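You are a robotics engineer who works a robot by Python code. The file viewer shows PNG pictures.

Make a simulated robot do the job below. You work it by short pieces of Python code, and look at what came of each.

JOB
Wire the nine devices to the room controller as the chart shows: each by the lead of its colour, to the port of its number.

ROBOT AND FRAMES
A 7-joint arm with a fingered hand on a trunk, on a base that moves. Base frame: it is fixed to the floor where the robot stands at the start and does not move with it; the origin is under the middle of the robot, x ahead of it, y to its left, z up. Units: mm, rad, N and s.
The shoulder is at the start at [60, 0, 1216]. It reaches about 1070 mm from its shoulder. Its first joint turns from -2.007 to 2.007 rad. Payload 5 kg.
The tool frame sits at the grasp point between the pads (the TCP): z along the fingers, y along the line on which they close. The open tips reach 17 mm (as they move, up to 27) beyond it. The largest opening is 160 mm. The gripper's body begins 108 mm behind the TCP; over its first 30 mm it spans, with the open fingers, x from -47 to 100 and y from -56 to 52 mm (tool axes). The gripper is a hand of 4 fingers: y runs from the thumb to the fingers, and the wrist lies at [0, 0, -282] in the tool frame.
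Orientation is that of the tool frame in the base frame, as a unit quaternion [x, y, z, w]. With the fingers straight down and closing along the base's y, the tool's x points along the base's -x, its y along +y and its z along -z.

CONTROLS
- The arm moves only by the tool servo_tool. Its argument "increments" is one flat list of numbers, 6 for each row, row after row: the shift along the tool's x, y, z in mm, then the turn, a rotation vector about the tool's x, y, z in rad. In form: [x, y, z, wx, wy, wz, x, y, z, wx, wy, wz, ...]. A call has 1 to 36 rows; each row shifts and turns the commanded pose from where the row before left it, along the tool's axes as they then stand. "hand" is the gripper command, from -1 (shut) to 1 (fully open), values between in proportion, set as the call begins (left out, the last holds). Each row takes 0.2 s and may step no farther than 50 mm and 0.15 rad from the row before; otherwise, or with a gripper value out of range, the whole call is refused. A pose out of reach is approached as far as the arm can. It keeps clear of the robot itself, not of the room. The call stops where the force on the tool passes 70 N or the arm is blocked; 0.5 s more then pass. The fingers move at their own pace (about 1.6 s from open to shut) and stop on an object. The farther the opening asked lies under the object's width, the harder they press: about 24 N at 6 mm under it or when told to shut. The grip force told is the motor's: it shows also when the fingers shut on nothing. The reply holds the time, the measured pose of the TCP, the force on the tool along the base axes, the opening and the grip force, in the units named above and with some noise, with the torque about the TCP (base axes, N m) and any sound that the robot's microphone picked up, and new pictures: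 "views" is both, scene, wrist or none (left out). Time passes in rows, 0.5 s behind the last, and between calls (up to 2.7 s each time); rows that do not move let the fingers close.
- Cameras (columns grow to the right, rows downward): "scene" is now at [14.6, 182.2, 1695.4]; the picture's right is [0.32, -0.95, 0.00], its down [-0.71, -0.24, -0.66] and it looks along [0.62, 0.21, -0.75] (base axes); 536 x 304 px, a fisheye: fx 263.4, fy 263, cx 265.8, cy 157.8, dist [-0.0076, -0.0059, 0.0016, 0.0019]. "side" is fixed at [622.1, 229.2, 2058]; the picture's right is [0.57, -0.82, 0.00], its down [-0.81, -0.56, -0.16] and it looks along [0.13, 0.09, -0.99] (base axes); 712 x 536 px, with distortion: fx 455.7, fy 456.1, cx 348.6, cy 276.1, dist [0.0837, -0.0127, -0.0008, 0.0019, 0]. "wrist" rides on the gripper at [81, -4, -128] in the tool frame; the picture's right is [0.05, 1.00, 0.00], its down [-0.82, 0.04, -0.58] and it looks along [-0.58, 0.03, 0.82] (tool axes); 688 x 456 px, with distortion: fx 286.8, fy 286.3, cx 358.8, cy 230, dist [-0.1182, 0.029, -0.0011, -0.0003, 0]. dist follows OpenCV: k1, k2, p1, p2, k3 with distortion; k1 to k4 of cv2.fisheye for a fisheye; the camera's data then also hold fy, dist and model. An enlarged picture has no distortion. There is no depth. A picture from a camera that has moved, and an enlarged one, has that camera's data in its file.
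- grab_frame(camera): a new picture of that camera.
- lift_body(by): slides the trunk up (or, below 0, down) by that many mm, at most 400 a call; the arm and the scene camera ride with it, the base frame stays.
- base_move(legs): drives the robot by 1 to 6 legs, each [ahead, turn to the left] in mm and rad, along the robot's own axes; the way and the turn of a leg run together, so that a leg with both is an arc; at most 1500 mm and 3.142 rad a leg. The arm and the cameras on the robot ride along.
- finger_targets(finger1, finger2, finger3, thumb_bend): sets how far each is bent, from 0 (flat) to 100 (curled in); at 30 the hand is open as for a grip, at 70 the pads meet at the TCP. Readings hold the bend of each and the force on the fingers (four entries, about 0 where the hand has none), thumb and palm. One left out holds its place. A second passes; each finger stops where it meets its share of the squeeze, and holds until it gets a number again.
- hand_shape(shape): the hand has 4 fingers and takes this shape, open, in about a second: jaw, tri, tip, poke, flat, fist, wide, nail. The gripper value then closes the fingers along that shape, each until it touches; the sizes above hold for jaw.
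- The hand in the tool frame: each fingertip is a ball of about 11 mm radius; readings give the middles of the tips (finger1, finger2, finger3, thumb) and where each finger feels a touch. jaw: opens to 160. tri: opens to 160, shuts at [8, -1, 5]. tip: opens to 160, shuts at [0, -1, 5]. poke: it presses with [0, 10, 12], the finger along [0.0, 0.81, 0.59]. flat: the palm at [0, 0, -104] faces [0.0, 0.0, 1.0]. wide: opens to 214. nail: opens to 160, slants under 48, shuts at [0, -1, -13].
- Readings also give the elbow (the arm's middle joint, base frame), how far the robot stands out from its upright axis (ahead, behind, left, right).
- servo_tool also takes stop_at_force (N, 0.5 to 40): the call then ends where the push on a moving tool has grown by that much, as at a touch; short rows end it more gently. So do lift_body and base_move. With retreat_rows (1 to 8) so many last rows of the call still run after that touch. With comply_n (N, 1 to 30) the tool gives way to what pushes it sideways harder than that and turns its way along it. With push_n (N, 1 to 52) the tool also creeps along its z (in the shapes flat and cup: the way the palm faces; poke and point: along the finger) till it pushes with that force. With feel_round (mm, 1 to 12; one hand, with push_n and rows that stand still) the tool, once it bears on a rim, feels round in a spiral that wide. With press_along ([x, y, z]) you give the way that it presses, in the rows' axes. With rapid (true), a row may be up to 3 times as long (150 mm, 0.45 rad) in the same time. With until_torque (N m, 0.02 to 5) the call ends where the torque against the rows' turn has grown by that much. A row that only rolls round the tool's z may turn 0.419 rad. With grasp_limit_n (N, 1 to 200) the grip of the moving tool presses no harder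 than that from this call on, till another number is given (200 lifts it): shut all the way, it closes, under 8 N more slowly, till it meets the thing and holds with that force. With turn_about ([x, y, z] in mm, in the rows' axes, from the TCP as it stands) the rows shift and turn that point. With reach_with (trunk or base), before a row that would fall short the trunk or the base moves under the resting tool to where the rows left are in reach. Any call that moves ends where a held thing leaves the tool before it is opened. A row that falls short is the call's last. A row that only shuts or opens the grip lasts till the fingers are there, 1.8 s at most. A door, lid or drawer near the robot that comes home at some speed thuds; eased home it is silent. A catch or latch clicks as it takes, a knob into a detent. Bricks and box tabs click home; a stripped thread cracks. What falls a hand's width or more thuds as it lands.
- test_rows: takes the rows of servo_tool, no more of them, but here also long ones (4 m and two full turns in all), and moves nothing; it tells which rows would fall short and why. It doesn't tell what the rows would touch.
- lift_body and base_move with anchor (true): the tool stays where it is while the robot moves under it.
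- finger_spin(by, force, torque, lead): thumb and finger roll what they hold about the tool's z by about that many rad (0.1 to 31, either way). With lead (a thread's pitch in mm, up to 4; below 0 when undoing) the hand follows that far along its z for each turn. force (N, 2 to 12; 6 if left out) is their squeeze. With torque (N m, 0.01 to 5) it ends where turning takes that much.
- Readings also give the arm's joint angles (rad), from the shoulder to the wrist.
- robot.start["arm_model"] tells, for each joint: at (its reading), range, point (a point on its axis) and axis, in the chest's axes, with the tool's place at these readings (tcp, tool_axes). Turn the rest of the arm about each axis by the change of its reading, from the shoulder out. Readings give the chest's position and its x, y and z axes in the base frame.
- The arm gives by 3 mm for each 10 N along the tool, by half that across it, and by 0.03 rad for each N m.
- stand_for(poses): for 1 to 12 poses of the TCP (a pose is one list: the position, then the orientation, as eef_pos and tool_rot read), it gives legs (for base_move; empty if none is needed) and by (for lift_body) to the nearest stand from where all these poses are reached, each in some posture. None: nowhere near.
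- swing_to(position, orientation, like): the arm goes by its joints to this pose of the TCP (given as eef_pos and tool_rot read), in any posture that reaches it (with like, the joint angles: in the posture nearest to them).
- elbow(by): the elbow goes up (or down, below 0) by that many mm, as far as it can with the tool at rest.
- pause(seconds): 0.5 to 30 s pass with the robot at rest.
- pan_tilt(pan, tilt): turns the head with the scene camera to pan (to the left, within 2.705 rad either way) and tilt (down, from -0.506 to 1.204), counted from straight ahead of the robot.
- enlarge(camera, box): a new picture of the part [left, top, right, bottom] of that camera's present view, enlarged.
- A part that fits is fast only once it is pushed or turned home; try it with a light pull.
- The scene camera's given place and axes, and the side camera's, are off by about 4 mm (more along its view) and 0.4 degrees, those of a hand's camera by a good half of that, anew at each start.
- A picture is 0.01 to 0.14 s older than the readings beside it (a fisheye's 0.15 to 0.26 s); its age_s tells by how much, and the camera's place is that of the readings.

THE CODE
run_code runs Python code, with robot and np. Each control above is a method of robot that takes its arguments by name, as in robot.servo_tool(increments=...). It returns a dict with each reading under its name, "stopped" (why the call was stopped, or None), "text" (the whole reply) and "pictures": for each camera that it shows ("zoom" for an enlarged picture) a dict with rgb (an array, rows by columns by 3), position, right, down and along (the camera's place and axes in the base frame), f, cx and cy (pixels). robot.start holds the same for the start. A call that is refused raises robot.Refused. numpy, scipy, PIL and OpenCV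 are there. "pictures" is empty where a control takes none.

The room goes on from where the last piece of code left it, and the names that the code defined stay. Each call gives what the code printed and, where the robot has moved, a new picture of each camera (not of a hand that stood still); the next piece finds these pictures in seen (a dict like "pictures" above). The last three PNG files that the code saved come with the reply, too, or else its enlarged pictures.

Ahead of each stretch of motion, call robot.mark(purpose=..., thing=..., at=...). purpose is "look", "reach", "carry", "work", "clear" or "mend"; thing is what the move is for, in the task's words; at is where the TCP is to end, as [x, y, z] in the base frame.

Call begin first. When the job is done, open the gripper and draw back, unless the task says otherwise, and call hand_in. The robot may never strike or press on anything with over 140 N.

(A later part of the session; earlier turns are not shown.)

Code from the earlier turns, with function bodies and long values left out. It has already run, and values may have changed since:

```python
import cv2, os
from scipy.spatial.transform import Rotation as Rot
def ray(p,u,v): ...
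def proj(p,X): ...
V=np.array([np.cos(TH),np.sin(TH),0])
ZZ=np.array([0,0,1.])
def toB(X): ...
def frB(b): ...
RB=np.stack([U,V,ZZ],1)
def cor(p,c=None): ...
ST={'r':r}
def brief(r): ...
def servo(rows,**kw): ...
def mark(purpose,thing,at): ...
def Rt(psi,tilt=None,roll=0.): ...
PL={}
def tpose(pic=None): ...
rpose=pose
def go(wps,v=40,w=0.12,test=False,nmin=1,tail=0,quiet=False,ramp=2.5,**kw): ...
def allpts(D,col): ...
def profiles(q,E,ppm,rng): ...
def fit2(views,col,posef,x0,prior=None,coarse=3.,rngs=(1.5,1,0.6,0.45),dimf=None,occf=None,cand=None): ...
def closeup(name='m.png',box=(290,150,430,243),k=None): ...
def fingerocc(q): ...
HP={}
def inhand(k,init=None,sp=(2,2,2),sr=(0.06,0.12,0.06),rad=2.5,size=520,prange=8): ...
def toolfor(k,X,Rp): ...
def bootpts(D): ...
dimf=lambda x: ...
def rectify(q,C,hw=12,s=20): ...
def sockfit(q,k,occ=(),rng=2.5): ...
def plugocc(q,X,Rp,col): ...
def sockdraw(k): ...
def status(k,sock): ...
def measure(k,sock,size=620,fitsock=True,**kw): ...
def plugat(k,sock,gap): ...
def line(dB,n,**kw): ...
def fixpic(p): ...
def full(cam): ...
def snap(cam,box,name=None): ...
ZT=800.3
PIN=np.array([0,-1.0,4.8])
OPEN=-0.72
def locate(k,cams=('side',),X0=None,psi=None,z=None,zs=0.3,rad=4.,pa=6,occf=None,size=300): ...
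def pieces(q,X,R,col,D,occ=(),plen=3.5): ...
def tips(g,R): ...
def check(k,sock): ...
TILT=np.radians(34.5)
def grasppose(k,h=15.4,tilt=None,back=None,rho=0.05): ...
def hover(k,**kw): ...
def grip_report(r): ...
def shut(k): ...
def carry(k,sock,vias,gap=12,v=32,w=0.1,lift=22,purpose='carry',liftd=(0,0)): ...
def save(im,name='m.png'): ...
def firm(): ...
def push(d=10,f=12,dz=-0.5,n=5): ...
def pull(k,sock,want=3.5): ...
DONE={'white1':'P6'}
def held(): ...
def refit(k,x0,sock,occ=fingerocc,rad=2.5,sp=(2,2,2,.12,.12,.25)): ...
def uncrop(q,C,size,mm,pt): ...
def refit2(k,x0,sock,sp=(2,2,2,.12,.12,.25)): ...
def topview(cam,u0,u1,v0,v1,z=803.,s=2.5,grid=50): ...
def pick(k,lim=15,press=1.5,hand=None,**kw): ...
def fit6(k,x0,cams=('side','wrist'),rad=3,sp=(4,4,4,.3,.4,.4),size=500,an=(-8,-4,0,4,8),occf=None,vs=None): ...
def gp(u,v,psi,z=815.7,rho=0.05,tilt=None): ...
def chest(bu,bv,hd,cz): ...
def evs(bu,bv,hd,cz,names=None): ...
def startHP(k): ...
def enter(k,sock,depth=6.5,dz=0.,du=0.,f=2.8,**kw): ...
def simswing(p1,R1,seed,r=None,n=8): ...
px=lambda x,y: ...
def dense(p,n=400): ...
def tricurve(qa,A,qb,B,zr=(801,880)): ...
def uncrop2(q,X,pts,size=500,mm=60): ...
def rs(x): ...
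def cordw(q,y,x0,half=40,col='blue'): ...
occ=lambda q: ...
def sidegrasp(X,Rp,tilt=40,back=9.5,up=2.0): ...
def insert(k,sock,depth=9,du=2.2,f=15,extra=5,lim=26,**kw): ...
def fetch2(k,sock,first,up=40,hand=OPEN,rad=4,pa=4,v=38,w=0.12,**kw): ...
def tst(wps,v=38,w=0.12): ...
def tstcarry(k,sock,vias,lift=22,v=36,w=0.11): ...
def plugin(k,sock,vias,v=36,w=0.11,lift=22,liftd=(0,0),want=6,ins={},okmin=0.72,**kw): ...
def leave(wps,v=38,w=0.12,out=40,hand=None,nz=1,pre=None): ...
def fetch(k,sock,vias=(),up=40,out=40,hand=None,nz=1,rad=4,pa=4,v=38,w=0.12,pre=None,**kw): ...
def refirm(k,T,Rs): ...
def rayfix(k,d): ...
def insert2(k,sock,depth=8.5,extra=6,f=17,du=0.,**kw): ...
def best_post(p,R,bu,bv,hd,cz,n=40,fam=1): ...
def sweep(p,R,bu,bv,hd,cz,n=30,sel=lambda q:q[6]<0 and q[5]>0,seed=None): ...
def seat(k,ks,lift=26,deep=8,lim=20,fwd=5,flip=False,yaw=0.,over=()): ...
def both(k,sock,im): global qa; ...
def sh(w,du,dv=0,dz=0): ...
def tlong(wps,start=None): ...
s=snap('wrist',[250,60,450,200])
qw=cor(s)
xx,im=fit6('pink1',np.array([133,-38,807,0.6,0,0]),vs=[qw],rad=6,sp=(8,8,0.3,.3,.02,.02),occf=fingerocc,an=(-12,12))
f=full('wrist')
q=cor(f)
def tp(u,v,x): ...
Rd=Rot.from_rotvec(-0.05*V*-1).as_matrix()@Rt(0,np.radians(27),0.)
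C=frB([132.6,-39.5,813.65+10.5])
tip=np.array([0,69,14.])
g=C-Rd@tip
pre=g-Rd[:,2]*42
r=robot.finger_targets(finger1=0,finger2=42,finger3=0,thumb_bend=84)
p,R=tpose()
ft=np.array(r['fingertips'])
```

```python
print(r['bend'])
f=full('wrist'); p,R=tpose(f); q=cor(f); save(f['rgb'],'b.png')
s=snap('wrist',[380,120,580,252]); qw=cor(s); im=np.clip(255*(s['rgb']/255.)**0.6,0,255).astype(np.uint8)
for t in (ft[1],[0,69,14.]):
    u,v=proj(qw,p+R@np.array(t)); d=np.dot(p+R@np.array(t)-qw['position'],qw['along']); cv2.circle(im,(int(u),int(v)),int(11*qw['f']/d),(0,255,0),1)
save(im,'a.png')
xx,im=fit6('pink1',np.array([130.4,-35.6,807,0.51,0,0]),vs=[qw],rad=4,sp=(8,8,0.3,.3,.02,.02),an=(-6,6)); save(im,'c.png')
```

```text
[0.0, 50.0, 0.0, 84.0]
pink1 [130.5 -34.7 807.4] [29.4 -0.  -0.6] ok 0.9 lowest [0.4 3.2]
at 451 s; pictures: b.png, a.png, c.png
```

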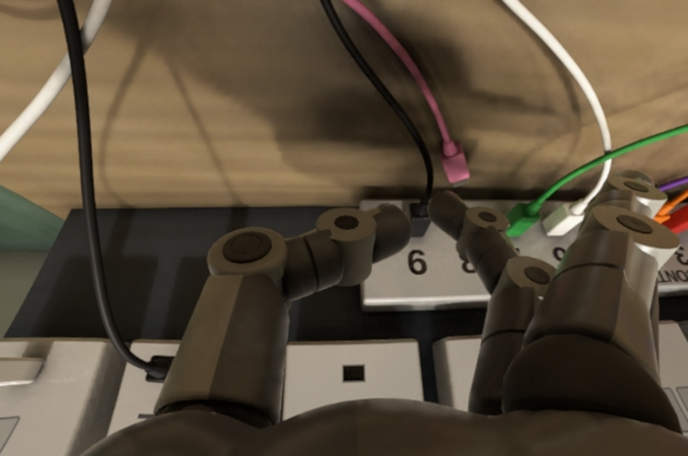

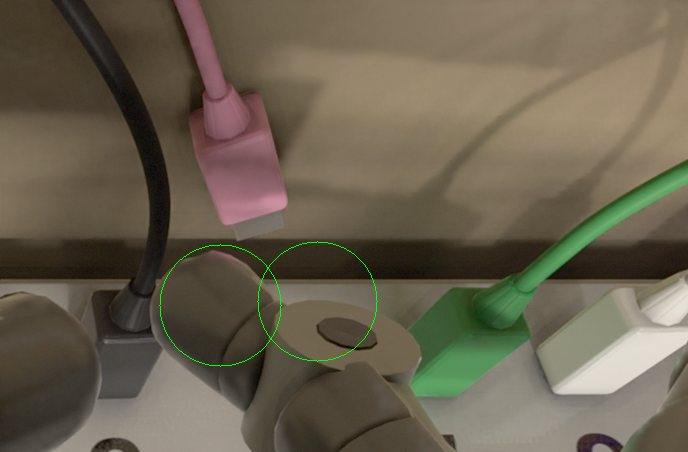

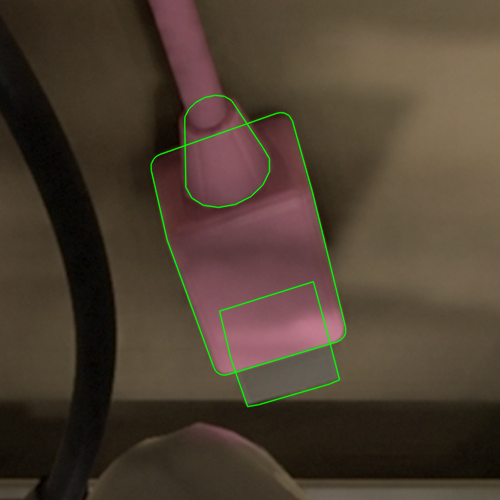

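```python
r=robot.finger_targets(finger2=33); ST['r']=r; print(r['bend'],r['fingertips'])
ft=np.array(r['fingertips'])
if r['bend'][1]<=38:
    C=frB([132.8,-39.0,813.65+10.5]); g=C-Rd@ft[1]; print(toB(g),tips(g,Rd))
    r=go([(g-Rd[:,2]*22,Rd),(g+[0,0,5],Rd)],v=10,w=0.05,test=True,tail=1)
    f=full('wrist'); p,R=tpose(f); ft=np.array(r['fingertips']); print(r['bend'],[toB(p+R@t) for t in ft])
    s=snap('wrist',[420,130,620,262]); save(np.clip(255*(s['rgb']/255.)**0.6,0,255).astype(np.uint8),'a.png')
```

```text
[0.0, 35.0, 0.0, 84.0] [[30.2, 126.1, -15.7], [0.3, 80.1, 7.5], [-30.6, 126.2, -16.2], [-0.1, 13.8, -14.2]]
[213.14 -42.14 826.96] {'f1': array([ 88.78, -75.68, 832.93]), 'f3': array([ 90.14, -22.22, 860.13]), 'cam': array([ 215.68, -180.27,  877.72])}
t=454.2 tcpB=[212.72 -40.37 831.8 ] F_B=[-0.18 -0.51 -0.1 ] w=99.0 gf=0.2 ff=[0.0, 0.0, 0.1, 0.0, 0.0, 0.0] q=[-0.    0.81  0.91  1.36 -1.28  1.08 -0.93] stop=None
   > joints allow a turn about the tool's z of: [5.411, -2.094]
   err [-0.29  1.77 -0.11] [-1.19 -0.53 -1.07] rows 8 eef-cam [-0.13 -0.01 -0.05]
[0.0, 33.0, 0.0, 87.0] [array([ 86.88, -74.26, 838.4 ]), array([127.62, -37.6 , 831.25]), array([ 88.23, -20.28, 866.36]), array([197.91, -51.17, 853.92])]
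at 454 s; pictures: scene, wrist, side, a.png
```

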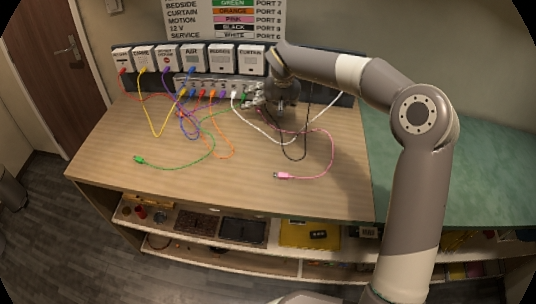

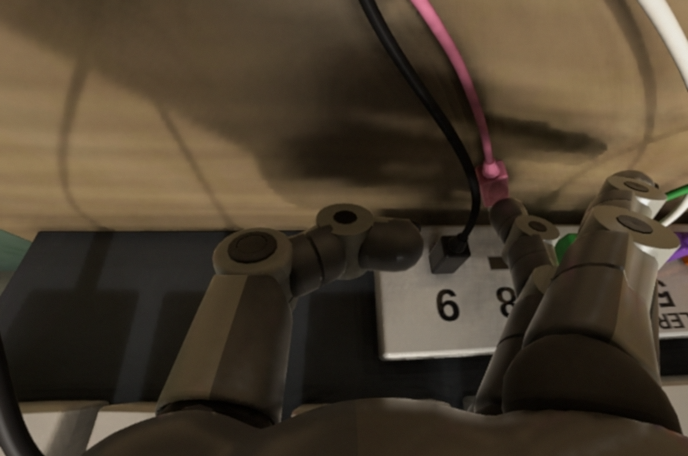

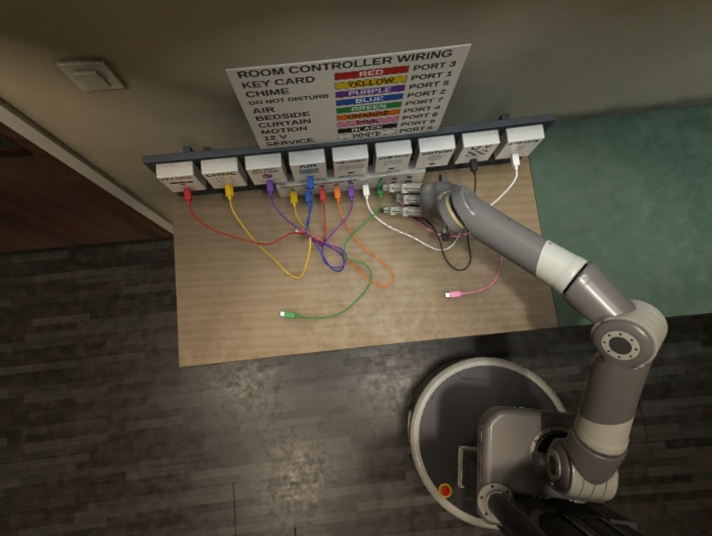

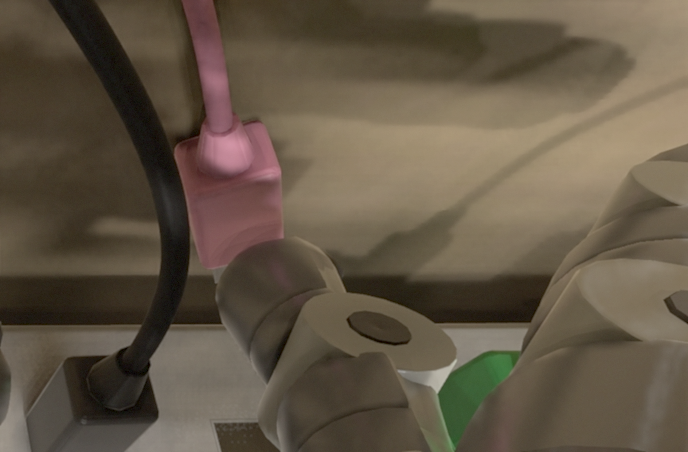

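```python
mark('mend','pink lead, slide the fallen plug out from under the ports',rpose()[0]+RB@[8,-66,-7])
p,R=tpose()
r=go([(p+RB@[5.2,-1.4,-3],R),(p+RB@[5.2,-1.4,-9.5],R)],v=4,w=0.03,ramp=1.0,stop_at_force=2.5)
p,R=tpose(); ft=np.array(r['fingertips']); print(toB(p+R@ft[1]))
if r['finger forces'][1]>0.5 or r['stopped']:
    p,R=rpose(); d=R.T@(RB@np.array([3,-64,0.]))/10
    r=servo([np.zeros(6)]*2+[np.r_[d*0.6,0,0,0]]+[np.r_[d*1.1,0,0,0]]*8+[np.r_[d*0.6,0,0,0]],push_n=3,press_along=list(R.T@-ZZ)); brief(r)
    p,R=tpose(); ft=np.array(r['fingertips']); print(toB(p+R@ft[1]))
s=snap('wrist',[420,100,620,232]); save(np.clip(255*(s['rgb']/255.)**0.6,0,255).astype(np.uint8),'a.png')
```

```text
t=455.7 tcpB=[217.43 -42.73 825.1 ] F_B=[-0.39 -0.45  2.4 ] w=99.2 gf=1.2 ff=[0.0, 2.5, 0.0, 0.1, 0.0, 0.0] q=[ 0.01  0.8   0.91  1.39 -1.28  1.05 -0.92] stop=stopped in row 4: the force on the tool changed by as much as was asked; the commanded pose now lies on the row's line, as far along as the tool got
   > touch: [-, [5.7, 91.7, 16.3], -, -]
   > joints allow a turn about the tool's z of: [5.411, -2.094]
   > stopped in row 4: the force on the tool changed by as much as was asked; the commanded pose now lies on the row's line, as far along as the tool got
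   err [-0.71 -1.1   2.94] [0.95 7.58 0.6 ] rows 4 eef-cam [ 0.08  0.13 -0.19]
[133.25 -40.09 824.29]
t=458.6 tcpB=[ 221.59 -107.16  823.6 ] F_B=[-0.12  0.63  4.1 ] w=99.3 gf=2.5 ff=[0.1, 4.5, 0.0, 0.0, 0.0, 0.0] q=[ 0.1   0.66  0.95  1.64 -1.25  0.95 -0.76] stop=None
   > touch: [-, [4.2, 84.0, 15.3], -, -]
   > joints allow a turn about the tool's z of: [5.411, -2.269]
[ 137.25 -103.91  822.82]
at 459 s; pictures: scene, wrist, side, a.png
```

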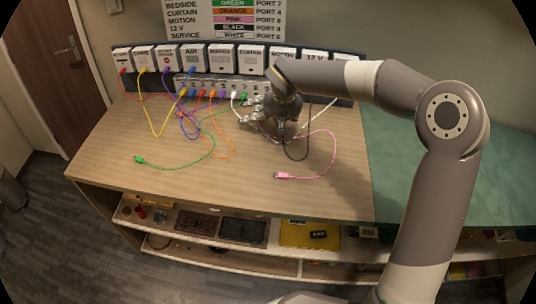

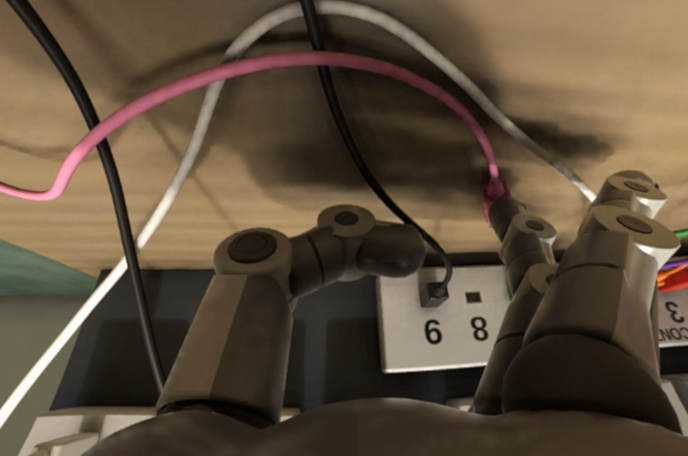

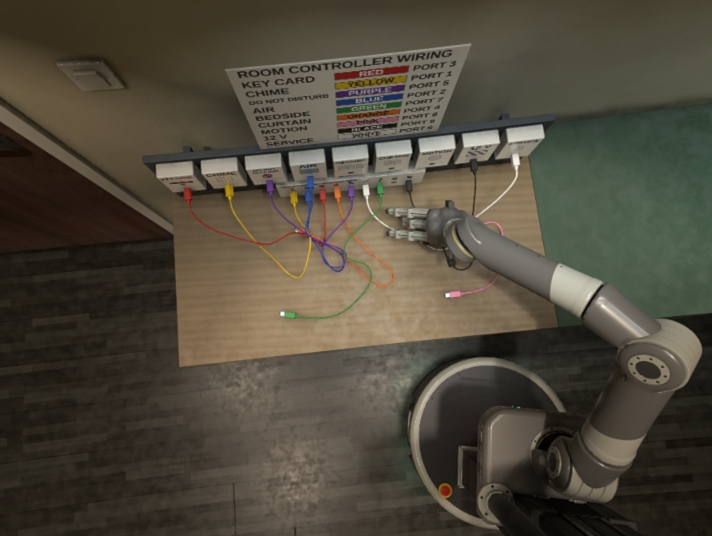

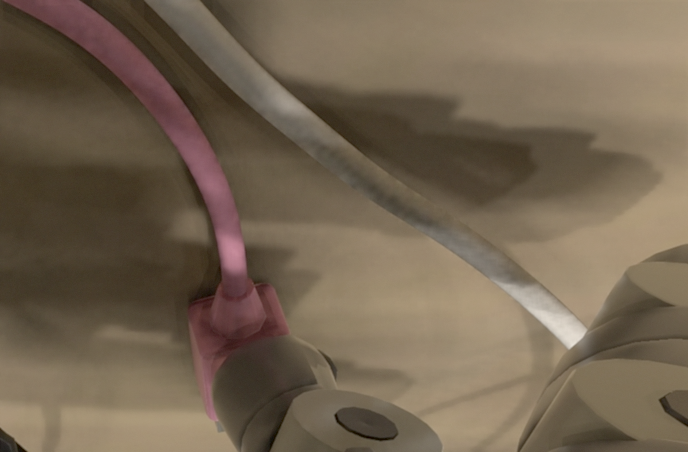

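```python
PL['pink1']=(frB([135.5,-100,807]),np.radians(34))
h,R=hover('pink1',rho=0.065,back=10); p,R0=tpose()
mark('reach','pink lead, plug for port 8',grasppose('pink1',rho=0.065,back=10)[0])
r=go([(p+[0,0,26],R0),((p+h)/2+[0,0,32],Rot.from_rotvec(0.5*Rot.from_matrix(R@R0.T).as_rotvec()).as_matrix()@R0),(h+[0,0,8],R)],v=14,w=0.07,tail=2,test=True,hand=OPEN,grasp_limit_n=200)
print(r['fingertips'])
im=locate('pink1',('wrist',),size=500,rad=7,pa=24,zs=1.0); save(im,'a.png')
```

```text
t=462.4 tcpB=[ 147.48 -122.77  848.5 ] F_B=[ 0.26  0.3  -0.1 ] w=78.1 gf=0.2 ff=[0.0, 0.0, 0.0, 0.1, 0.0, 0.1] q=[ 0.23  0.74  1.17  1.69 -1.2   0.77 -1.32] stop=None
   > mean force: [0.09, 0.08, -0.02]
   > joints allow a turn about the tool's z of: [6.109, -1.745]
   err [-1.67 -1.09 -2.99] [ -2.99 -12.54   7.25] rows 16 eef-cam [ 0.14 -0.42 -0.31]
[[29.5, 123.7, -13.7], [-0.3, 38.4, 7.0], [-30.3, 119.9, -11.1], [0.5, -68.1, 5.0]]
pink1 [140.57 -92.18 806.44] 38.9 moved [ 5.07  7.82 -0.56] ok 0.76
at 463 s; pictures: scene, wrist, side, a.png
```

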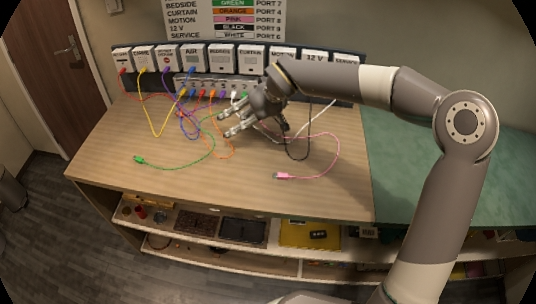

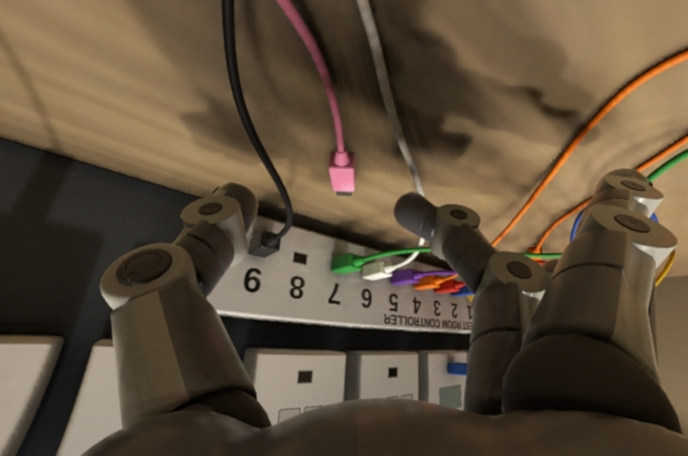

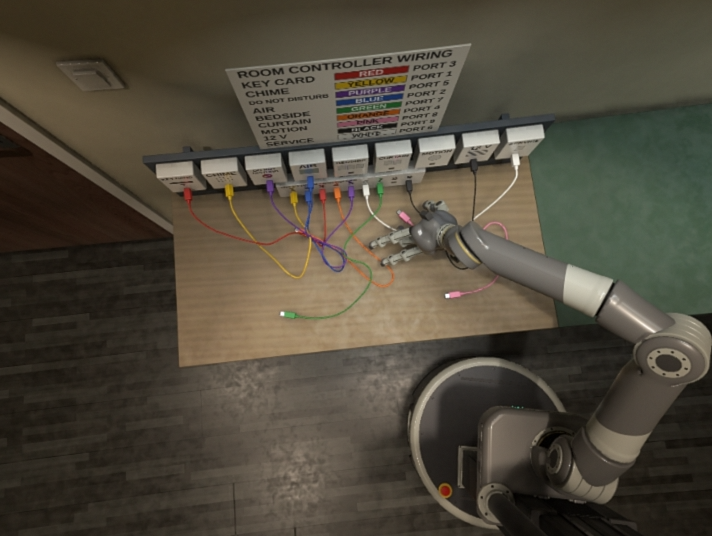

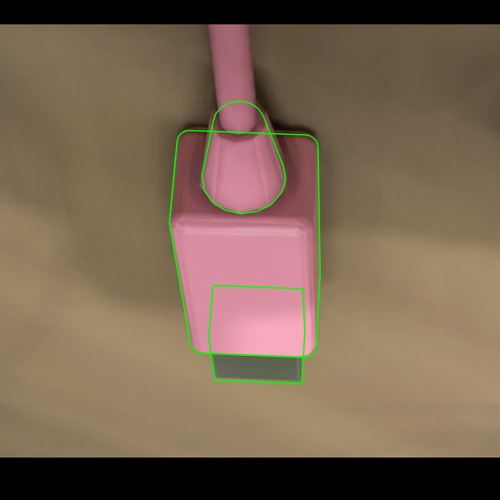

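```python
save(full('wrist')['rgb'],'b.png')
im=locate('pink1',('side','wrist'),size=400,rad=3,pa=4,zs=1.0); save(im,'a.png')
save(topview('side',40,300,-220,20,s=3.2),'c.png')
```

```text
pink1 [140.97 -93.42 806.73] 38.4 moved [ 0.4  -1.24  0.29] ok 0.54
at 464 s; pictures: b.png, a.png, c.png
```

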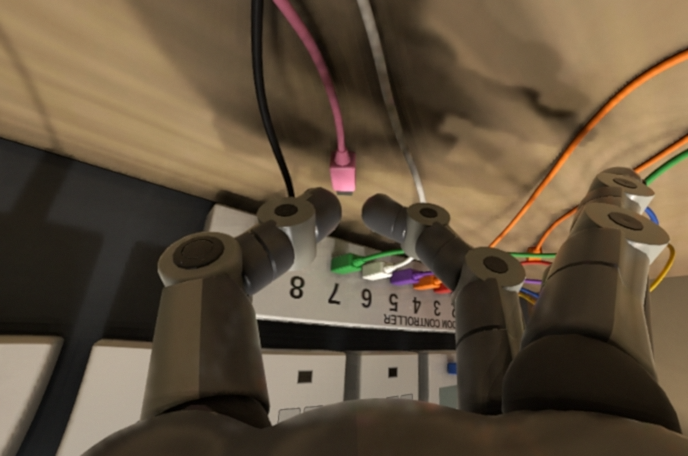

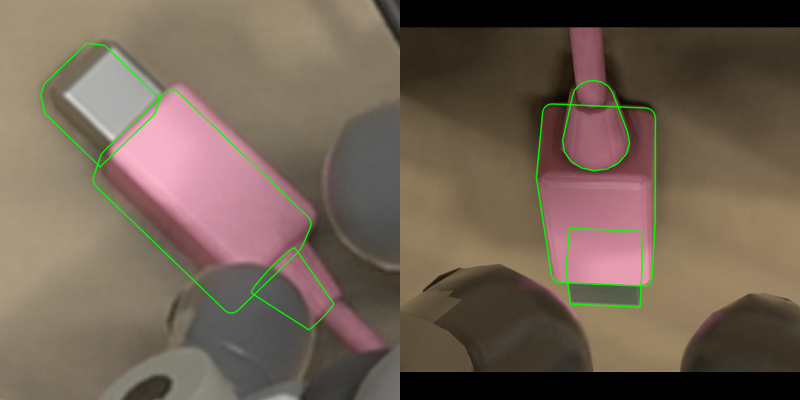

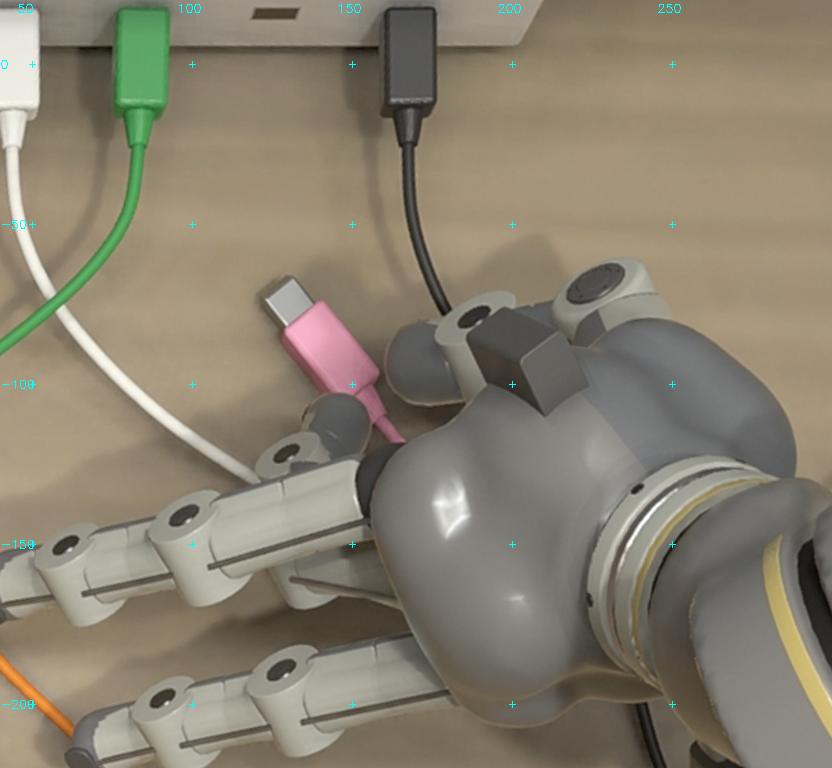

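```python
import re
def ftips():
    t=robot.test_rows(increments=[0,0,0,0,0,0])['text']; a=np.array(eval(re.search(r'base frame\): (.*)',t).group(1))); p,R=tpose(); return (a-p)@R, toB(a)
print(*ftips(),sep='\n')
print(toB(tpose()[0]))
```

```text
[[ 29.87 120.9  -13.51]
 [ -0.36   9.49   2.19]
 [-29.78 120.84 -14.44]
 [  0.19 -23.5    1.4 ]]
[[  69.53 -220.25  841.  ]
 [ 138.83 -126.78  847.  ]
 [  39.86 -181.22  875.  ]
 [ 165.85 -107.88  848.  ]]
[ 147.32 -122.37  848.81]
at 464 s; pictures: scene, wrist, side
```

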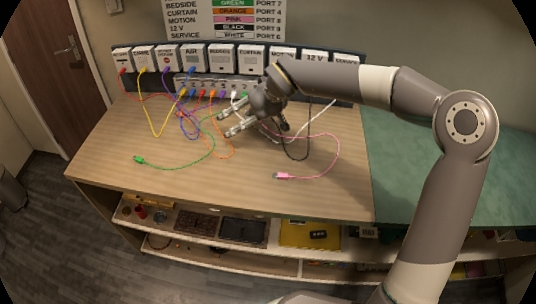

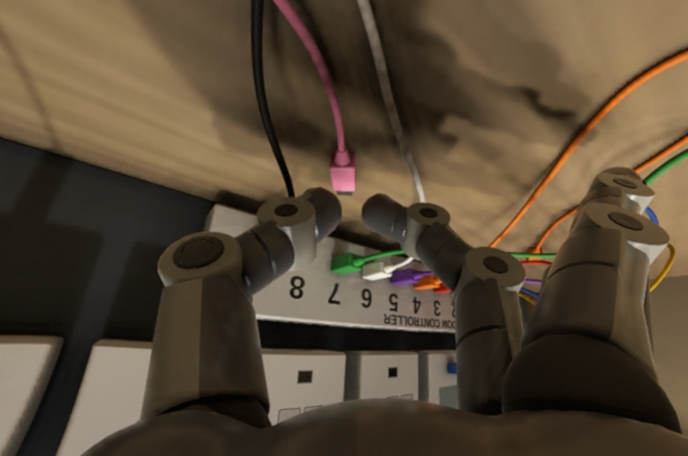

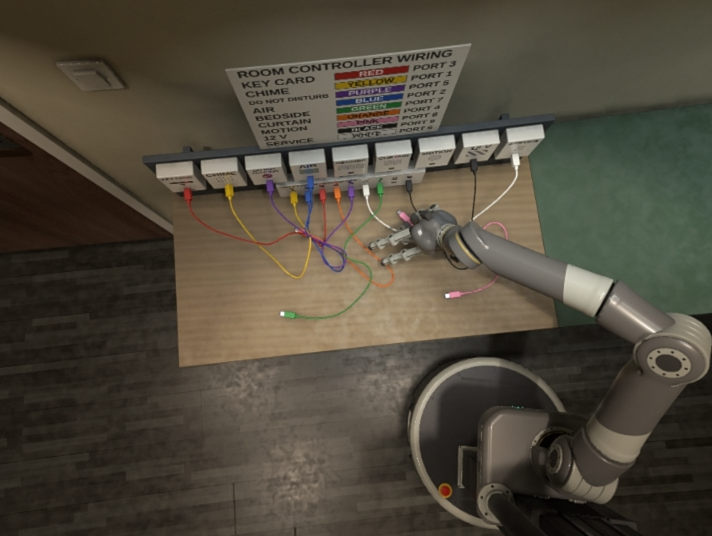

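```python
r=robot.finger_targets(finger1=0,finger2=64.5,finger3=0,thumb_bend=64.5); ST['r']=r; print(r['fingertips'],r['bend'])
PL['pink1']=(frB([141.2,-93.0,807]),np.radians(38.9))
im=locate('pink2',('side',),X0=frB([252,-324,807]),psi=np.radians(90),rad=6,pa=10,size=400); save(im,'b.png')
ft=np.array(r['fingertips'])
if 19.5<ft[1,1]<26 and -26<ft[3,1]<-19.5:
    im=pick('pink1',lim=13,press=2.5,rho=0.085,back=10); save(im,'a.png')
```

```text
[[30.0, 126.1, -17.0], [0.4, 22.2, 6.0], [-29.8, 126.3, -17.7], [0.5, -24.8, 4.1]] [0.0, 64.0, 0.0, 64.0]
pink2 [ 250.47 -325.02  806.99] 93.1 moved [-1.53 -1.02 -0.01] ok 0.9
t=467.5 tcpB=[ 150.04 -102.75  818.6 ] F_B=[ 0.36 -1.11  2.2 ] w=140.6 gf=1.2 ff=[0.0, 2.2, 0.0, 0.0, 0.3, 0.0] q=[ 0.22  0.82  1.14  1.66 -1.22  0.72 -1.41] stop=None
   > touch: [-, [6.4, 20.3, 18.3], -, [7.5, -27.9, 18.6]]
   > joints allow a turn about the tool's z of: [6.109, -1.571]
   err [1.5  1.1  1.57] [2.79 4.34 1.31] rows 10 eef-cam [ 0.13 -0.28 -0.1 ]
t=468.5 tcpB=[ 150.08 -102.25  818.9 ] F_B=[0.44 0.81 2.3 ] w=130.5 gf=6.6 ff=[0.1, 7.1, 0.1, 0.0, 6.0, 0.0] q=[ 0.22  0.82  1.14  1.66 -1.22  0.72 -1.41] stop=None
   > mean force: [0.01, -0.65, 2.39]
   > touch: [-, [1.9, 13.0, 8.2], -, [1.1, -5.0, 4.8]]
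[[30.0, 127.0, -16.7], [0.0, 19.6, 5.9], [-29.8, 128.0, -18.4], [-0.2, -14.3, 2.0]] [0.0, 65.0, 0.0, 68.0]
   contact below ball centres [2.8, 3.3]
pink1 in hand [-3.59  1.31 16.4 ] d [-0.43  2.81  0.29] [-0.66 -0.15  0.29] ok 0.45 sd [0.84 0.29 0.36] [0.81 0.24 1.08] | B [141.26 -93.38 807.36] yaw,pitch,roll [39.2   0.14 -0.66]
at 469 s; pictures: scene, wrist, side, b.png, a.png
```

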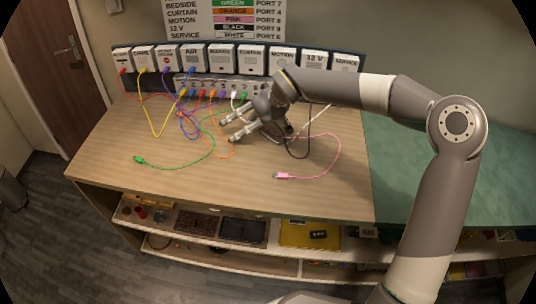

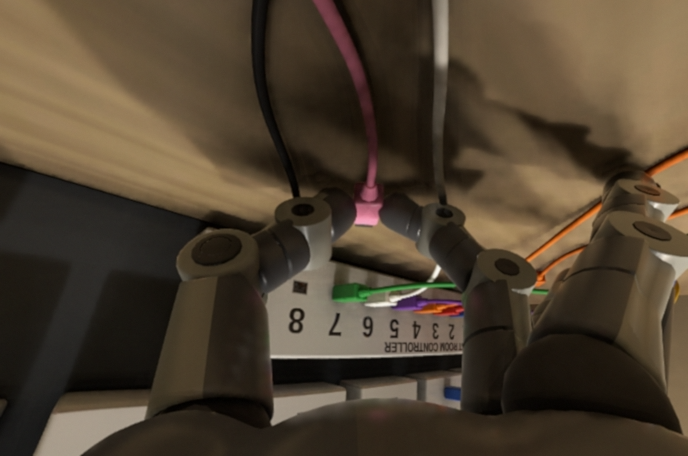

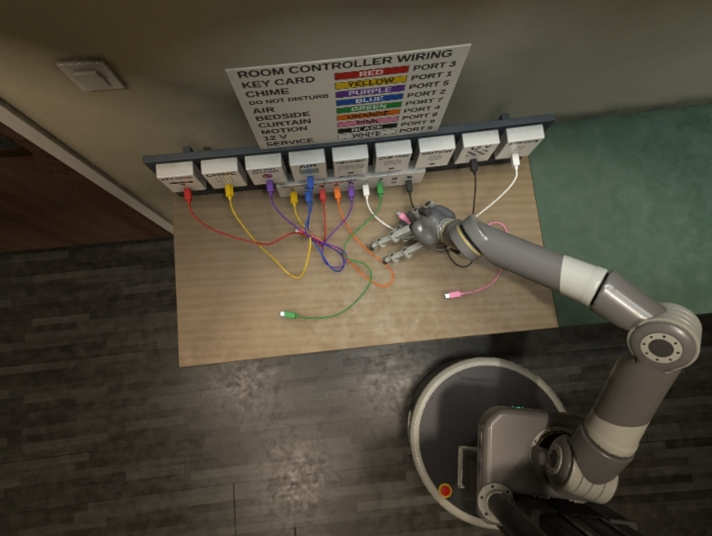

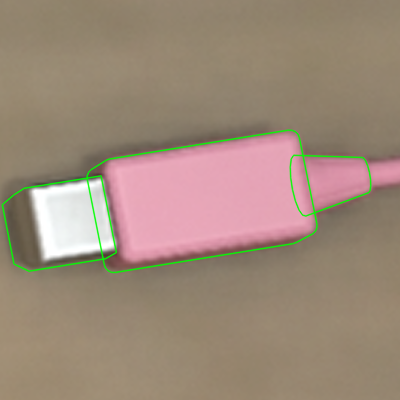

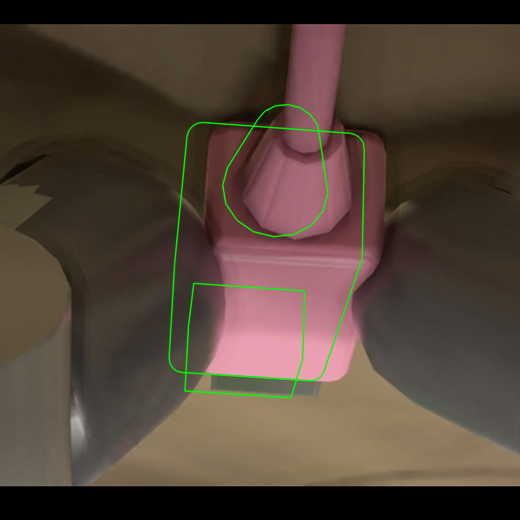

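```python
HP['pink1']=(HP['pink1'][0]+[0,2.0,0],HP['pink1'][1])
save(inhand('pink1',sp=(1,2,1),sr=(0.02,0.02,0.04),prange=0),'b.png')
print(seat('pink1','pink2',lift=42,deep=6.3,fwd=5,yaw=np.radians(-4)))
```

```text
pink1 in hand [-3.65  3.48 16.31] d [-0.01  0.17  0.11] [-0.13 -0.09  0.51] ok 0.64 sd [0.8  0.12 0.34] [0.65 0.23 0.28] | B [139.63 -94.81 807.41] yaw,pitch,roll [39.71  0.23 -0.79]
t=472.2 tcpB=[ 257.36 -322.12  834.4 ] F_B=[ 0.09  0.72 -0.7 ] w=129.9 gf=5.0 ff=[0.0, 5.2, 0.1, 0.1, 5.1, 0.0] q=[ 0.88  1.08  1.69  2.08 -1.    1.11 -2.6 ] stop=None
   > touch: [-, [0.0, 12.9, 6.0], -, [1.7, -4.3, 4.6]]
   > joints allow a turn about the tool's z of: [6.283, -0.524]
   err [-0.62 -0.81 -1.88] [-0.57 -2.61  5.14] rows 17 eef-cam [0.31 0.22 0.07]
t=473.5 tcpB=[ 257.02 -321.3   830.  ] F_B=[-0.8  0.3  9.9] w=129.6 gf=7.3 ff=[0.0, 7.0, 0.0, 0.0, 7.6, 0.1] q=[ 0.89  1.09  1.68  2.08 -1.01  1.09 -2.61] stop=None
   > touch: [-, [0.2, 13.1, 5.1], -, [0.1, -2.9, 3.0]]
   > joints allow a turn about the tool's z of: [6.283, -0.524]
   contact below ball centres [0.7, 1.2]
t=474.3 tcpB=[ 258.5  -323.25  827.2 ] F_B=[-0.44  0.25  1.5 ] w=122.3 gf=8.5 ff=[0.0, 8.0, 0.0, 0.1, 8.2, 0.0] q=[ 0.88  1.09  1.67  2.08 -1.01  1.09 -2.6 ] stop=None
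   > mean force: [0.18, 0.5, 3.78]
   > touch: [-, [-0.8, 14.9, 4.5], -, [-0.4, -0.2, 0.8]]
   contact below ball centres [-2.2, -0.6]
[[30.0, 127.0, -16.7], [0.4, 20.6, 6.3], [-29.8, 128.0, -18.4], [0.0, -5.9, 1.4]]
pink1 in hand [-6.22  7.03 10.1 ] d [-1.87 -1.14  1.97] [-1.96 -1.9  -1.18] ok 0.75 sd [1.46 0.25 0.65] [1.21 0.48 0.43] | B [ 247.42 -330.01  822.22] yaw,pitch,roll [88.    1.92 -1.95]
True
at 474 s; pictures: scene, wrist, side, b.png, m.png
```

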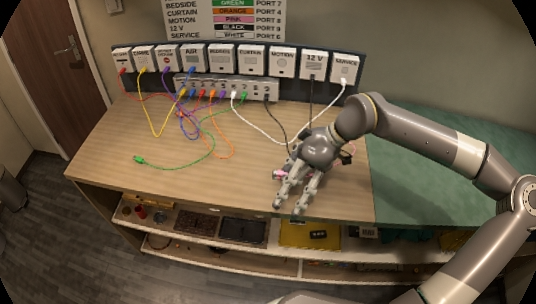

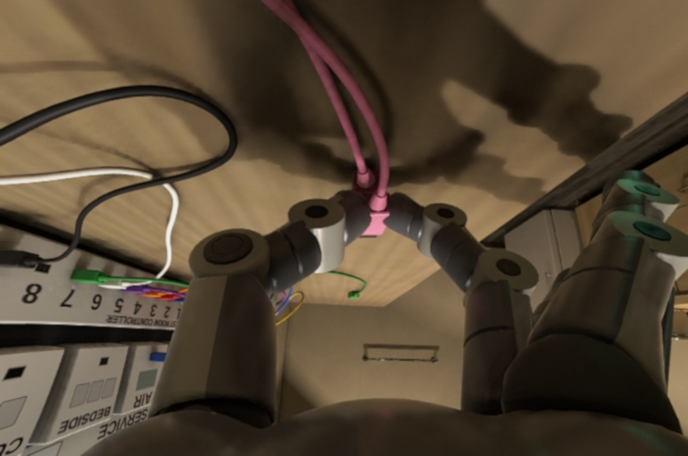

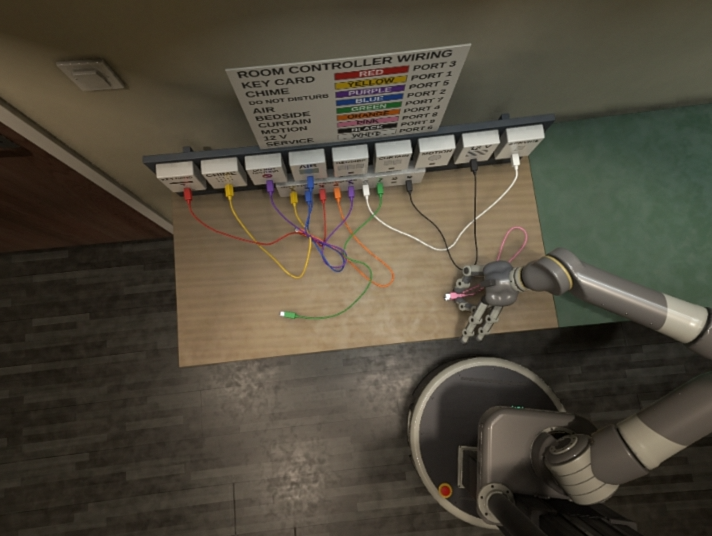

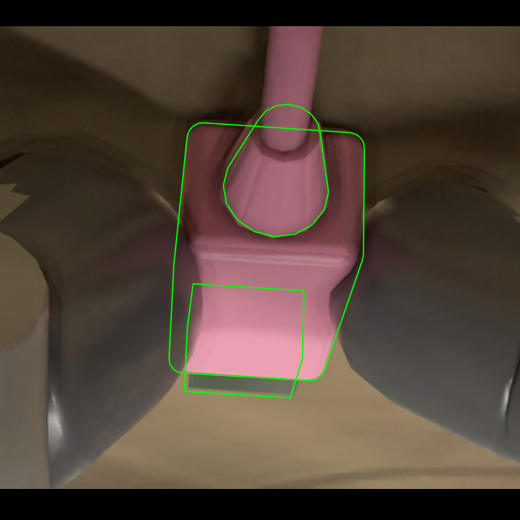

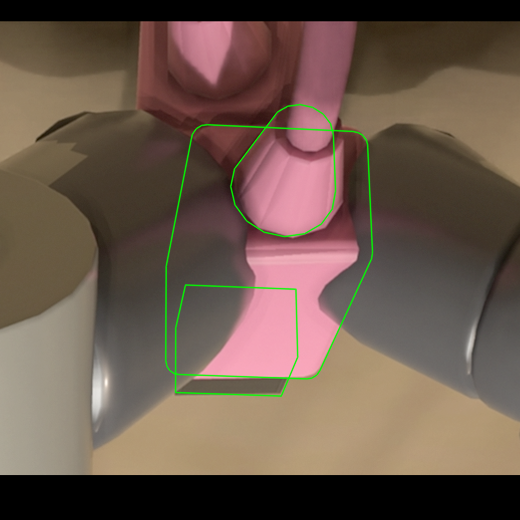

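```python
vias=[(222,-295,868,72),(165,-195,882,26),(122,-98,862,0)]
im=carry('pink1','P8',vias,v=38,w=0.12,lift=24)
if im is not None: both('pink1','P8',im)
```

```text
t=478.6 tcpB=[127.4  -51.81 848.  ] F_B=[ 0.48  0.25 -0.5 ] w=123.1 gf=7.2 ff=[0.0, 7.6, 0.0, 0.1, 7.7, 0.0] q=[-0.21  0.78  0.81  1.33 -1.34  1.05 -0.8 ] stop=None
   > touch: [-, [0.3, 16.2, 4.9], -, [-0.4, -0.2, 1.6]]
   > joints allow a turn about the tool's z of: [5.236, -2.094]
   err [-0.35 -0.15 -1.12] [ 3.09 -2.91 -1.52] rows 19 eef-cam [ 0.14 -0.32 -0.15]
[[30.0, 127.0, -16.7], [0.6, 20.9, 4.7], [-29.8, 128.0, -18.4], [0.2, -7.5, 0.8]]
   contact below ball centres [0.1, 0.2]
pink1 in hand [-4.75  6.63  8.45] d [-2.1 -0.5  0.6] [-1.61 -0.17  0.24] ok 0.94 sd [1.11 0.23 0.53] [0.8  0.38 0.39] | B [120.18 -43.23 843.71] yaw,pitch,roll [ 0.16  0.35 -1.78]
   socket offset [-0.2  -0.55] 0.78 0.61
   nose tip vs socket (u,v,z) [  0.3  -14.23  -0.79]
at 479 s; pictures: scene, wrist, side, a.png
```

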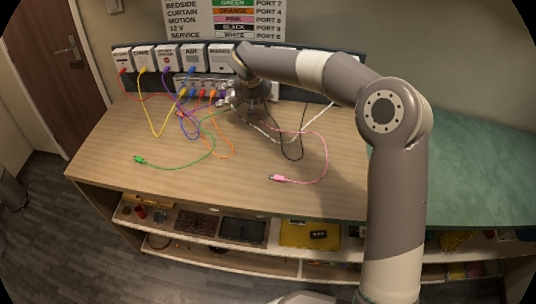

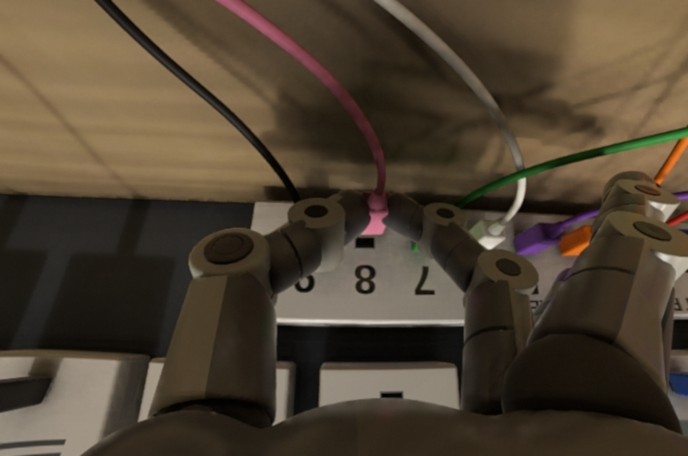

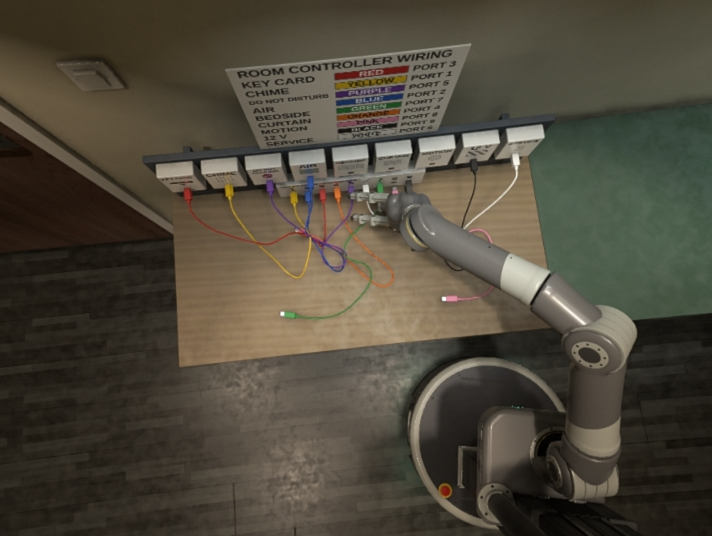

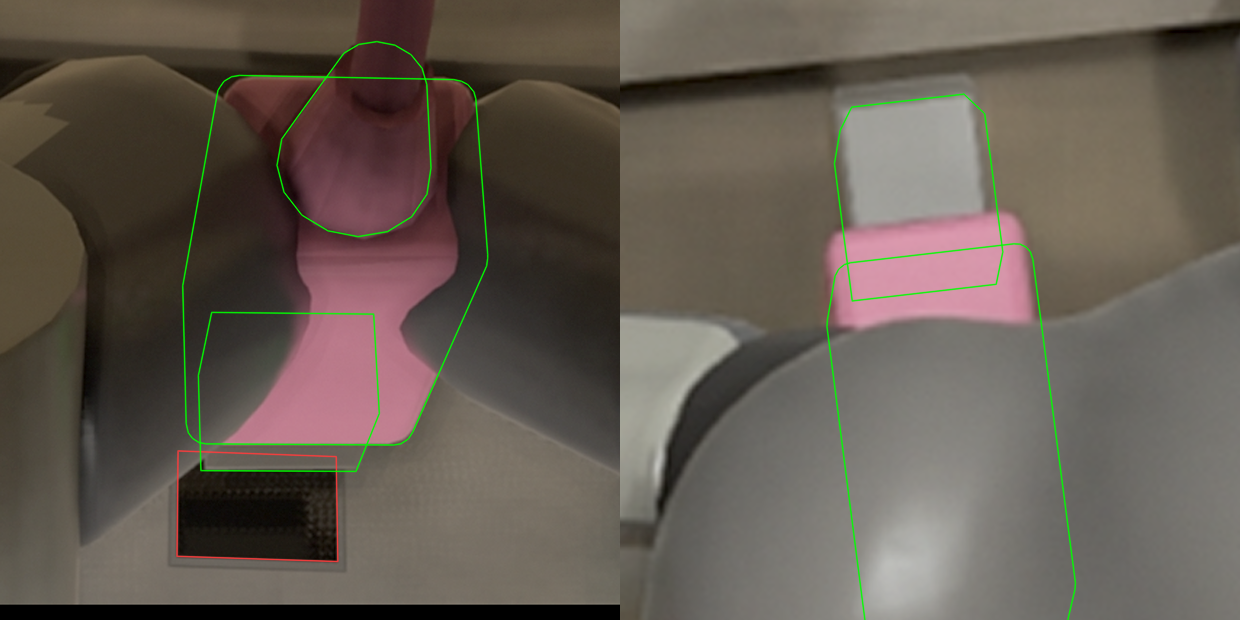

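```python
rayfix('pink1',-2.6)
p,R=tpose(); ST['plug']=(p+R@HP['pink1'][0],R@HP['pink1'][1]); status('pink1','P8'); print(HP['pink1'][0])
ok=insert2('pink1','P8',depth=8.5,extra=5.5,f=17,grasp_limit_n=26); print(ok)
```

```text
nose tip vs socket (u,v,z) [  0.02 -11.89  -1.89]
[-6.14  6.79 10.64]
t=480.4 tcpB=[126.39 -31.32 852.1 ] F_B=[ 0.64 -4.14  0.1 ] w=122.9 gf=8.4 ff=[0.0, 7.9, 0.0, 0.0, 9.0, 0.0] q=[-0.21  0.82  0.81  1.25 -1.32  1.06 -0.86] stop=None
   > touch: [-, [0.2, 15.7, 4.5], -, [0.3, -0.7, 2.4]]
   > joints allow a turn about the tool's z of: [5.061, -2.094]
   err [-0.89 -0.23  1.95] [-2.43 -0.94  2.34] rows 8 eef-cam [-0.02 -0.01  0.1 ]
pink1 in hand [-5.78  6.83 10.65] d [-0.3   0.03 -0.2 ] [-0.57 -0.6  -1.68] ok 0.87 sd [0.87 0.19 0.43] [0.88 0.45 0.37] | B [118.86 -21.06 846.4 ] yaw,pitch,roll [-1.54  0.48 -0.62]
   nose tip vs socket (u,v,z) [-0.17  7.93  1.97]
   tip by arm [-0.98  8.24  1.86]
t=482.6 tcpB=[126.96 -21.22 851.7 ] F_B=[ 1.2  -5.94  2.4 ] w=122.9 gf=11.6 ff=[0.1, 9.4, 1.2, 0.0, 11.7, 0.1] q=[-0.22  0.84  0.81  1.21 -1.31  1.07 -0.89] stop=None
   > touch: [-, [-0.4, 17.6, 4.5], [-38.0, 127.6, -13.3], [0.9, -4.3, 0.7]]
   > joints allow a turn about the tool's z of: [4.014, -2.094]
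   > heard: snap
   contact below ball centres [-1.1, 0.1]
[[30.0, 127.0, -16.7], [0.4, 19.7, 5.4], [-29.7, 128.3, -17.1], [0.2, -7.5, 0.8]]
pink1 in hand [-4.48  5.94 12.83] d [-0.2  -0.72 -2.77] [0.01 3.87 2.9 ] ok 0.7 sd [0.77 0.74 0.39] [1.48 0.3  2.18] | B [120.19 -10.82 843.41] yaw,pitch,roll [ 3.23 -3.99  0.26]
   nose tip vs socket (u,v,z) [-1.25 18.07 -3.29]
True
at 483 s; pictures: scene, wrist, side, m.png
```

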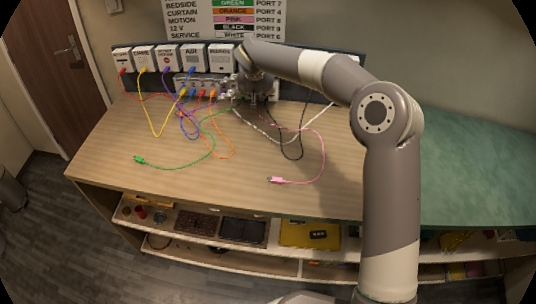

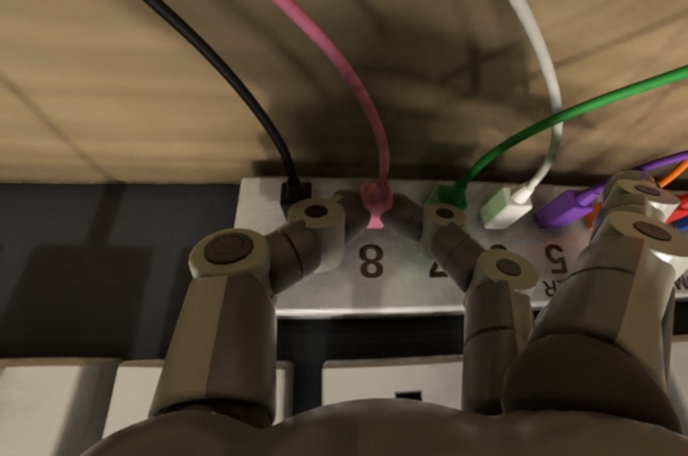

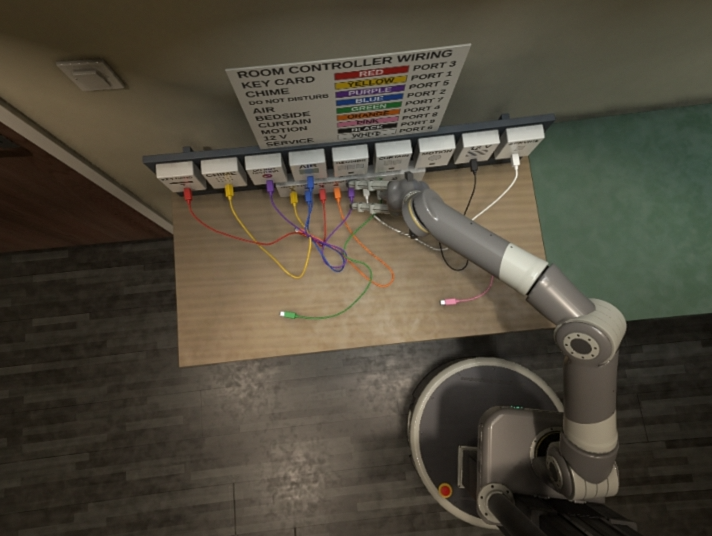

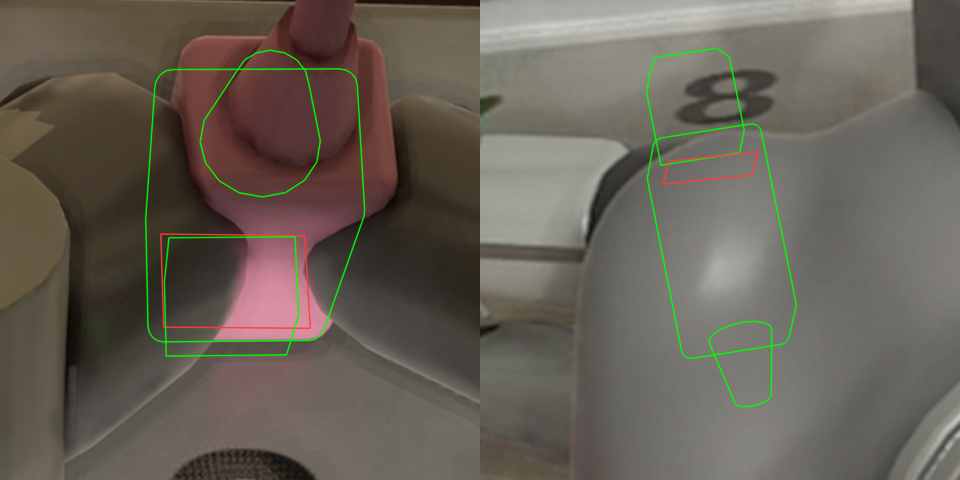

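```python
okp=pull('pink1','P8',want=5); print(okp); DONE['pink1']='P8'
im=locate('pink2',('side',),X0=frB([236,-337,807]),psi=np.radians(90),rad=10,pa=12,size=400); save(im,'b.png')
PL['pink2']=(np.r_[PL['pink2'][0][:2],ZT+6.7],PL['pink2'][1])
save(topview('side',-250,480,-420,20,s=1.5),'c.png')
```

```text
t=484.1 tcpB=[126.58 -21.81 852.1 ] F_B=[-2.09  3.54  2.9 ] w=122.7 gf=10.1 ff=[0.1, 8.7, 1.9, 0.0, 10.4, 0.1] q=[-0.21  0.83  0.81  1.22 -1.31  1.05 -0.88] stop=None
   > mean force: [0.79, 3.44, 2.54]
   > touch: [-, [-0.2, 16.6, 4.6], [-37.9, 124.8, -9.9], [1.7, -4.7, 1.0]]
   > joints allow a turn about the tool's z of: [4.014, -2.094]
   PULL 2.9 N, moved -0.6
True
pink2 [ 239.95 -343.24  806.99] 88.5 moved [ 3.95 -6.24 -0.01] ok 0.67
at 484 s; pictures: scene, wrist, side, b.png, c.png
```

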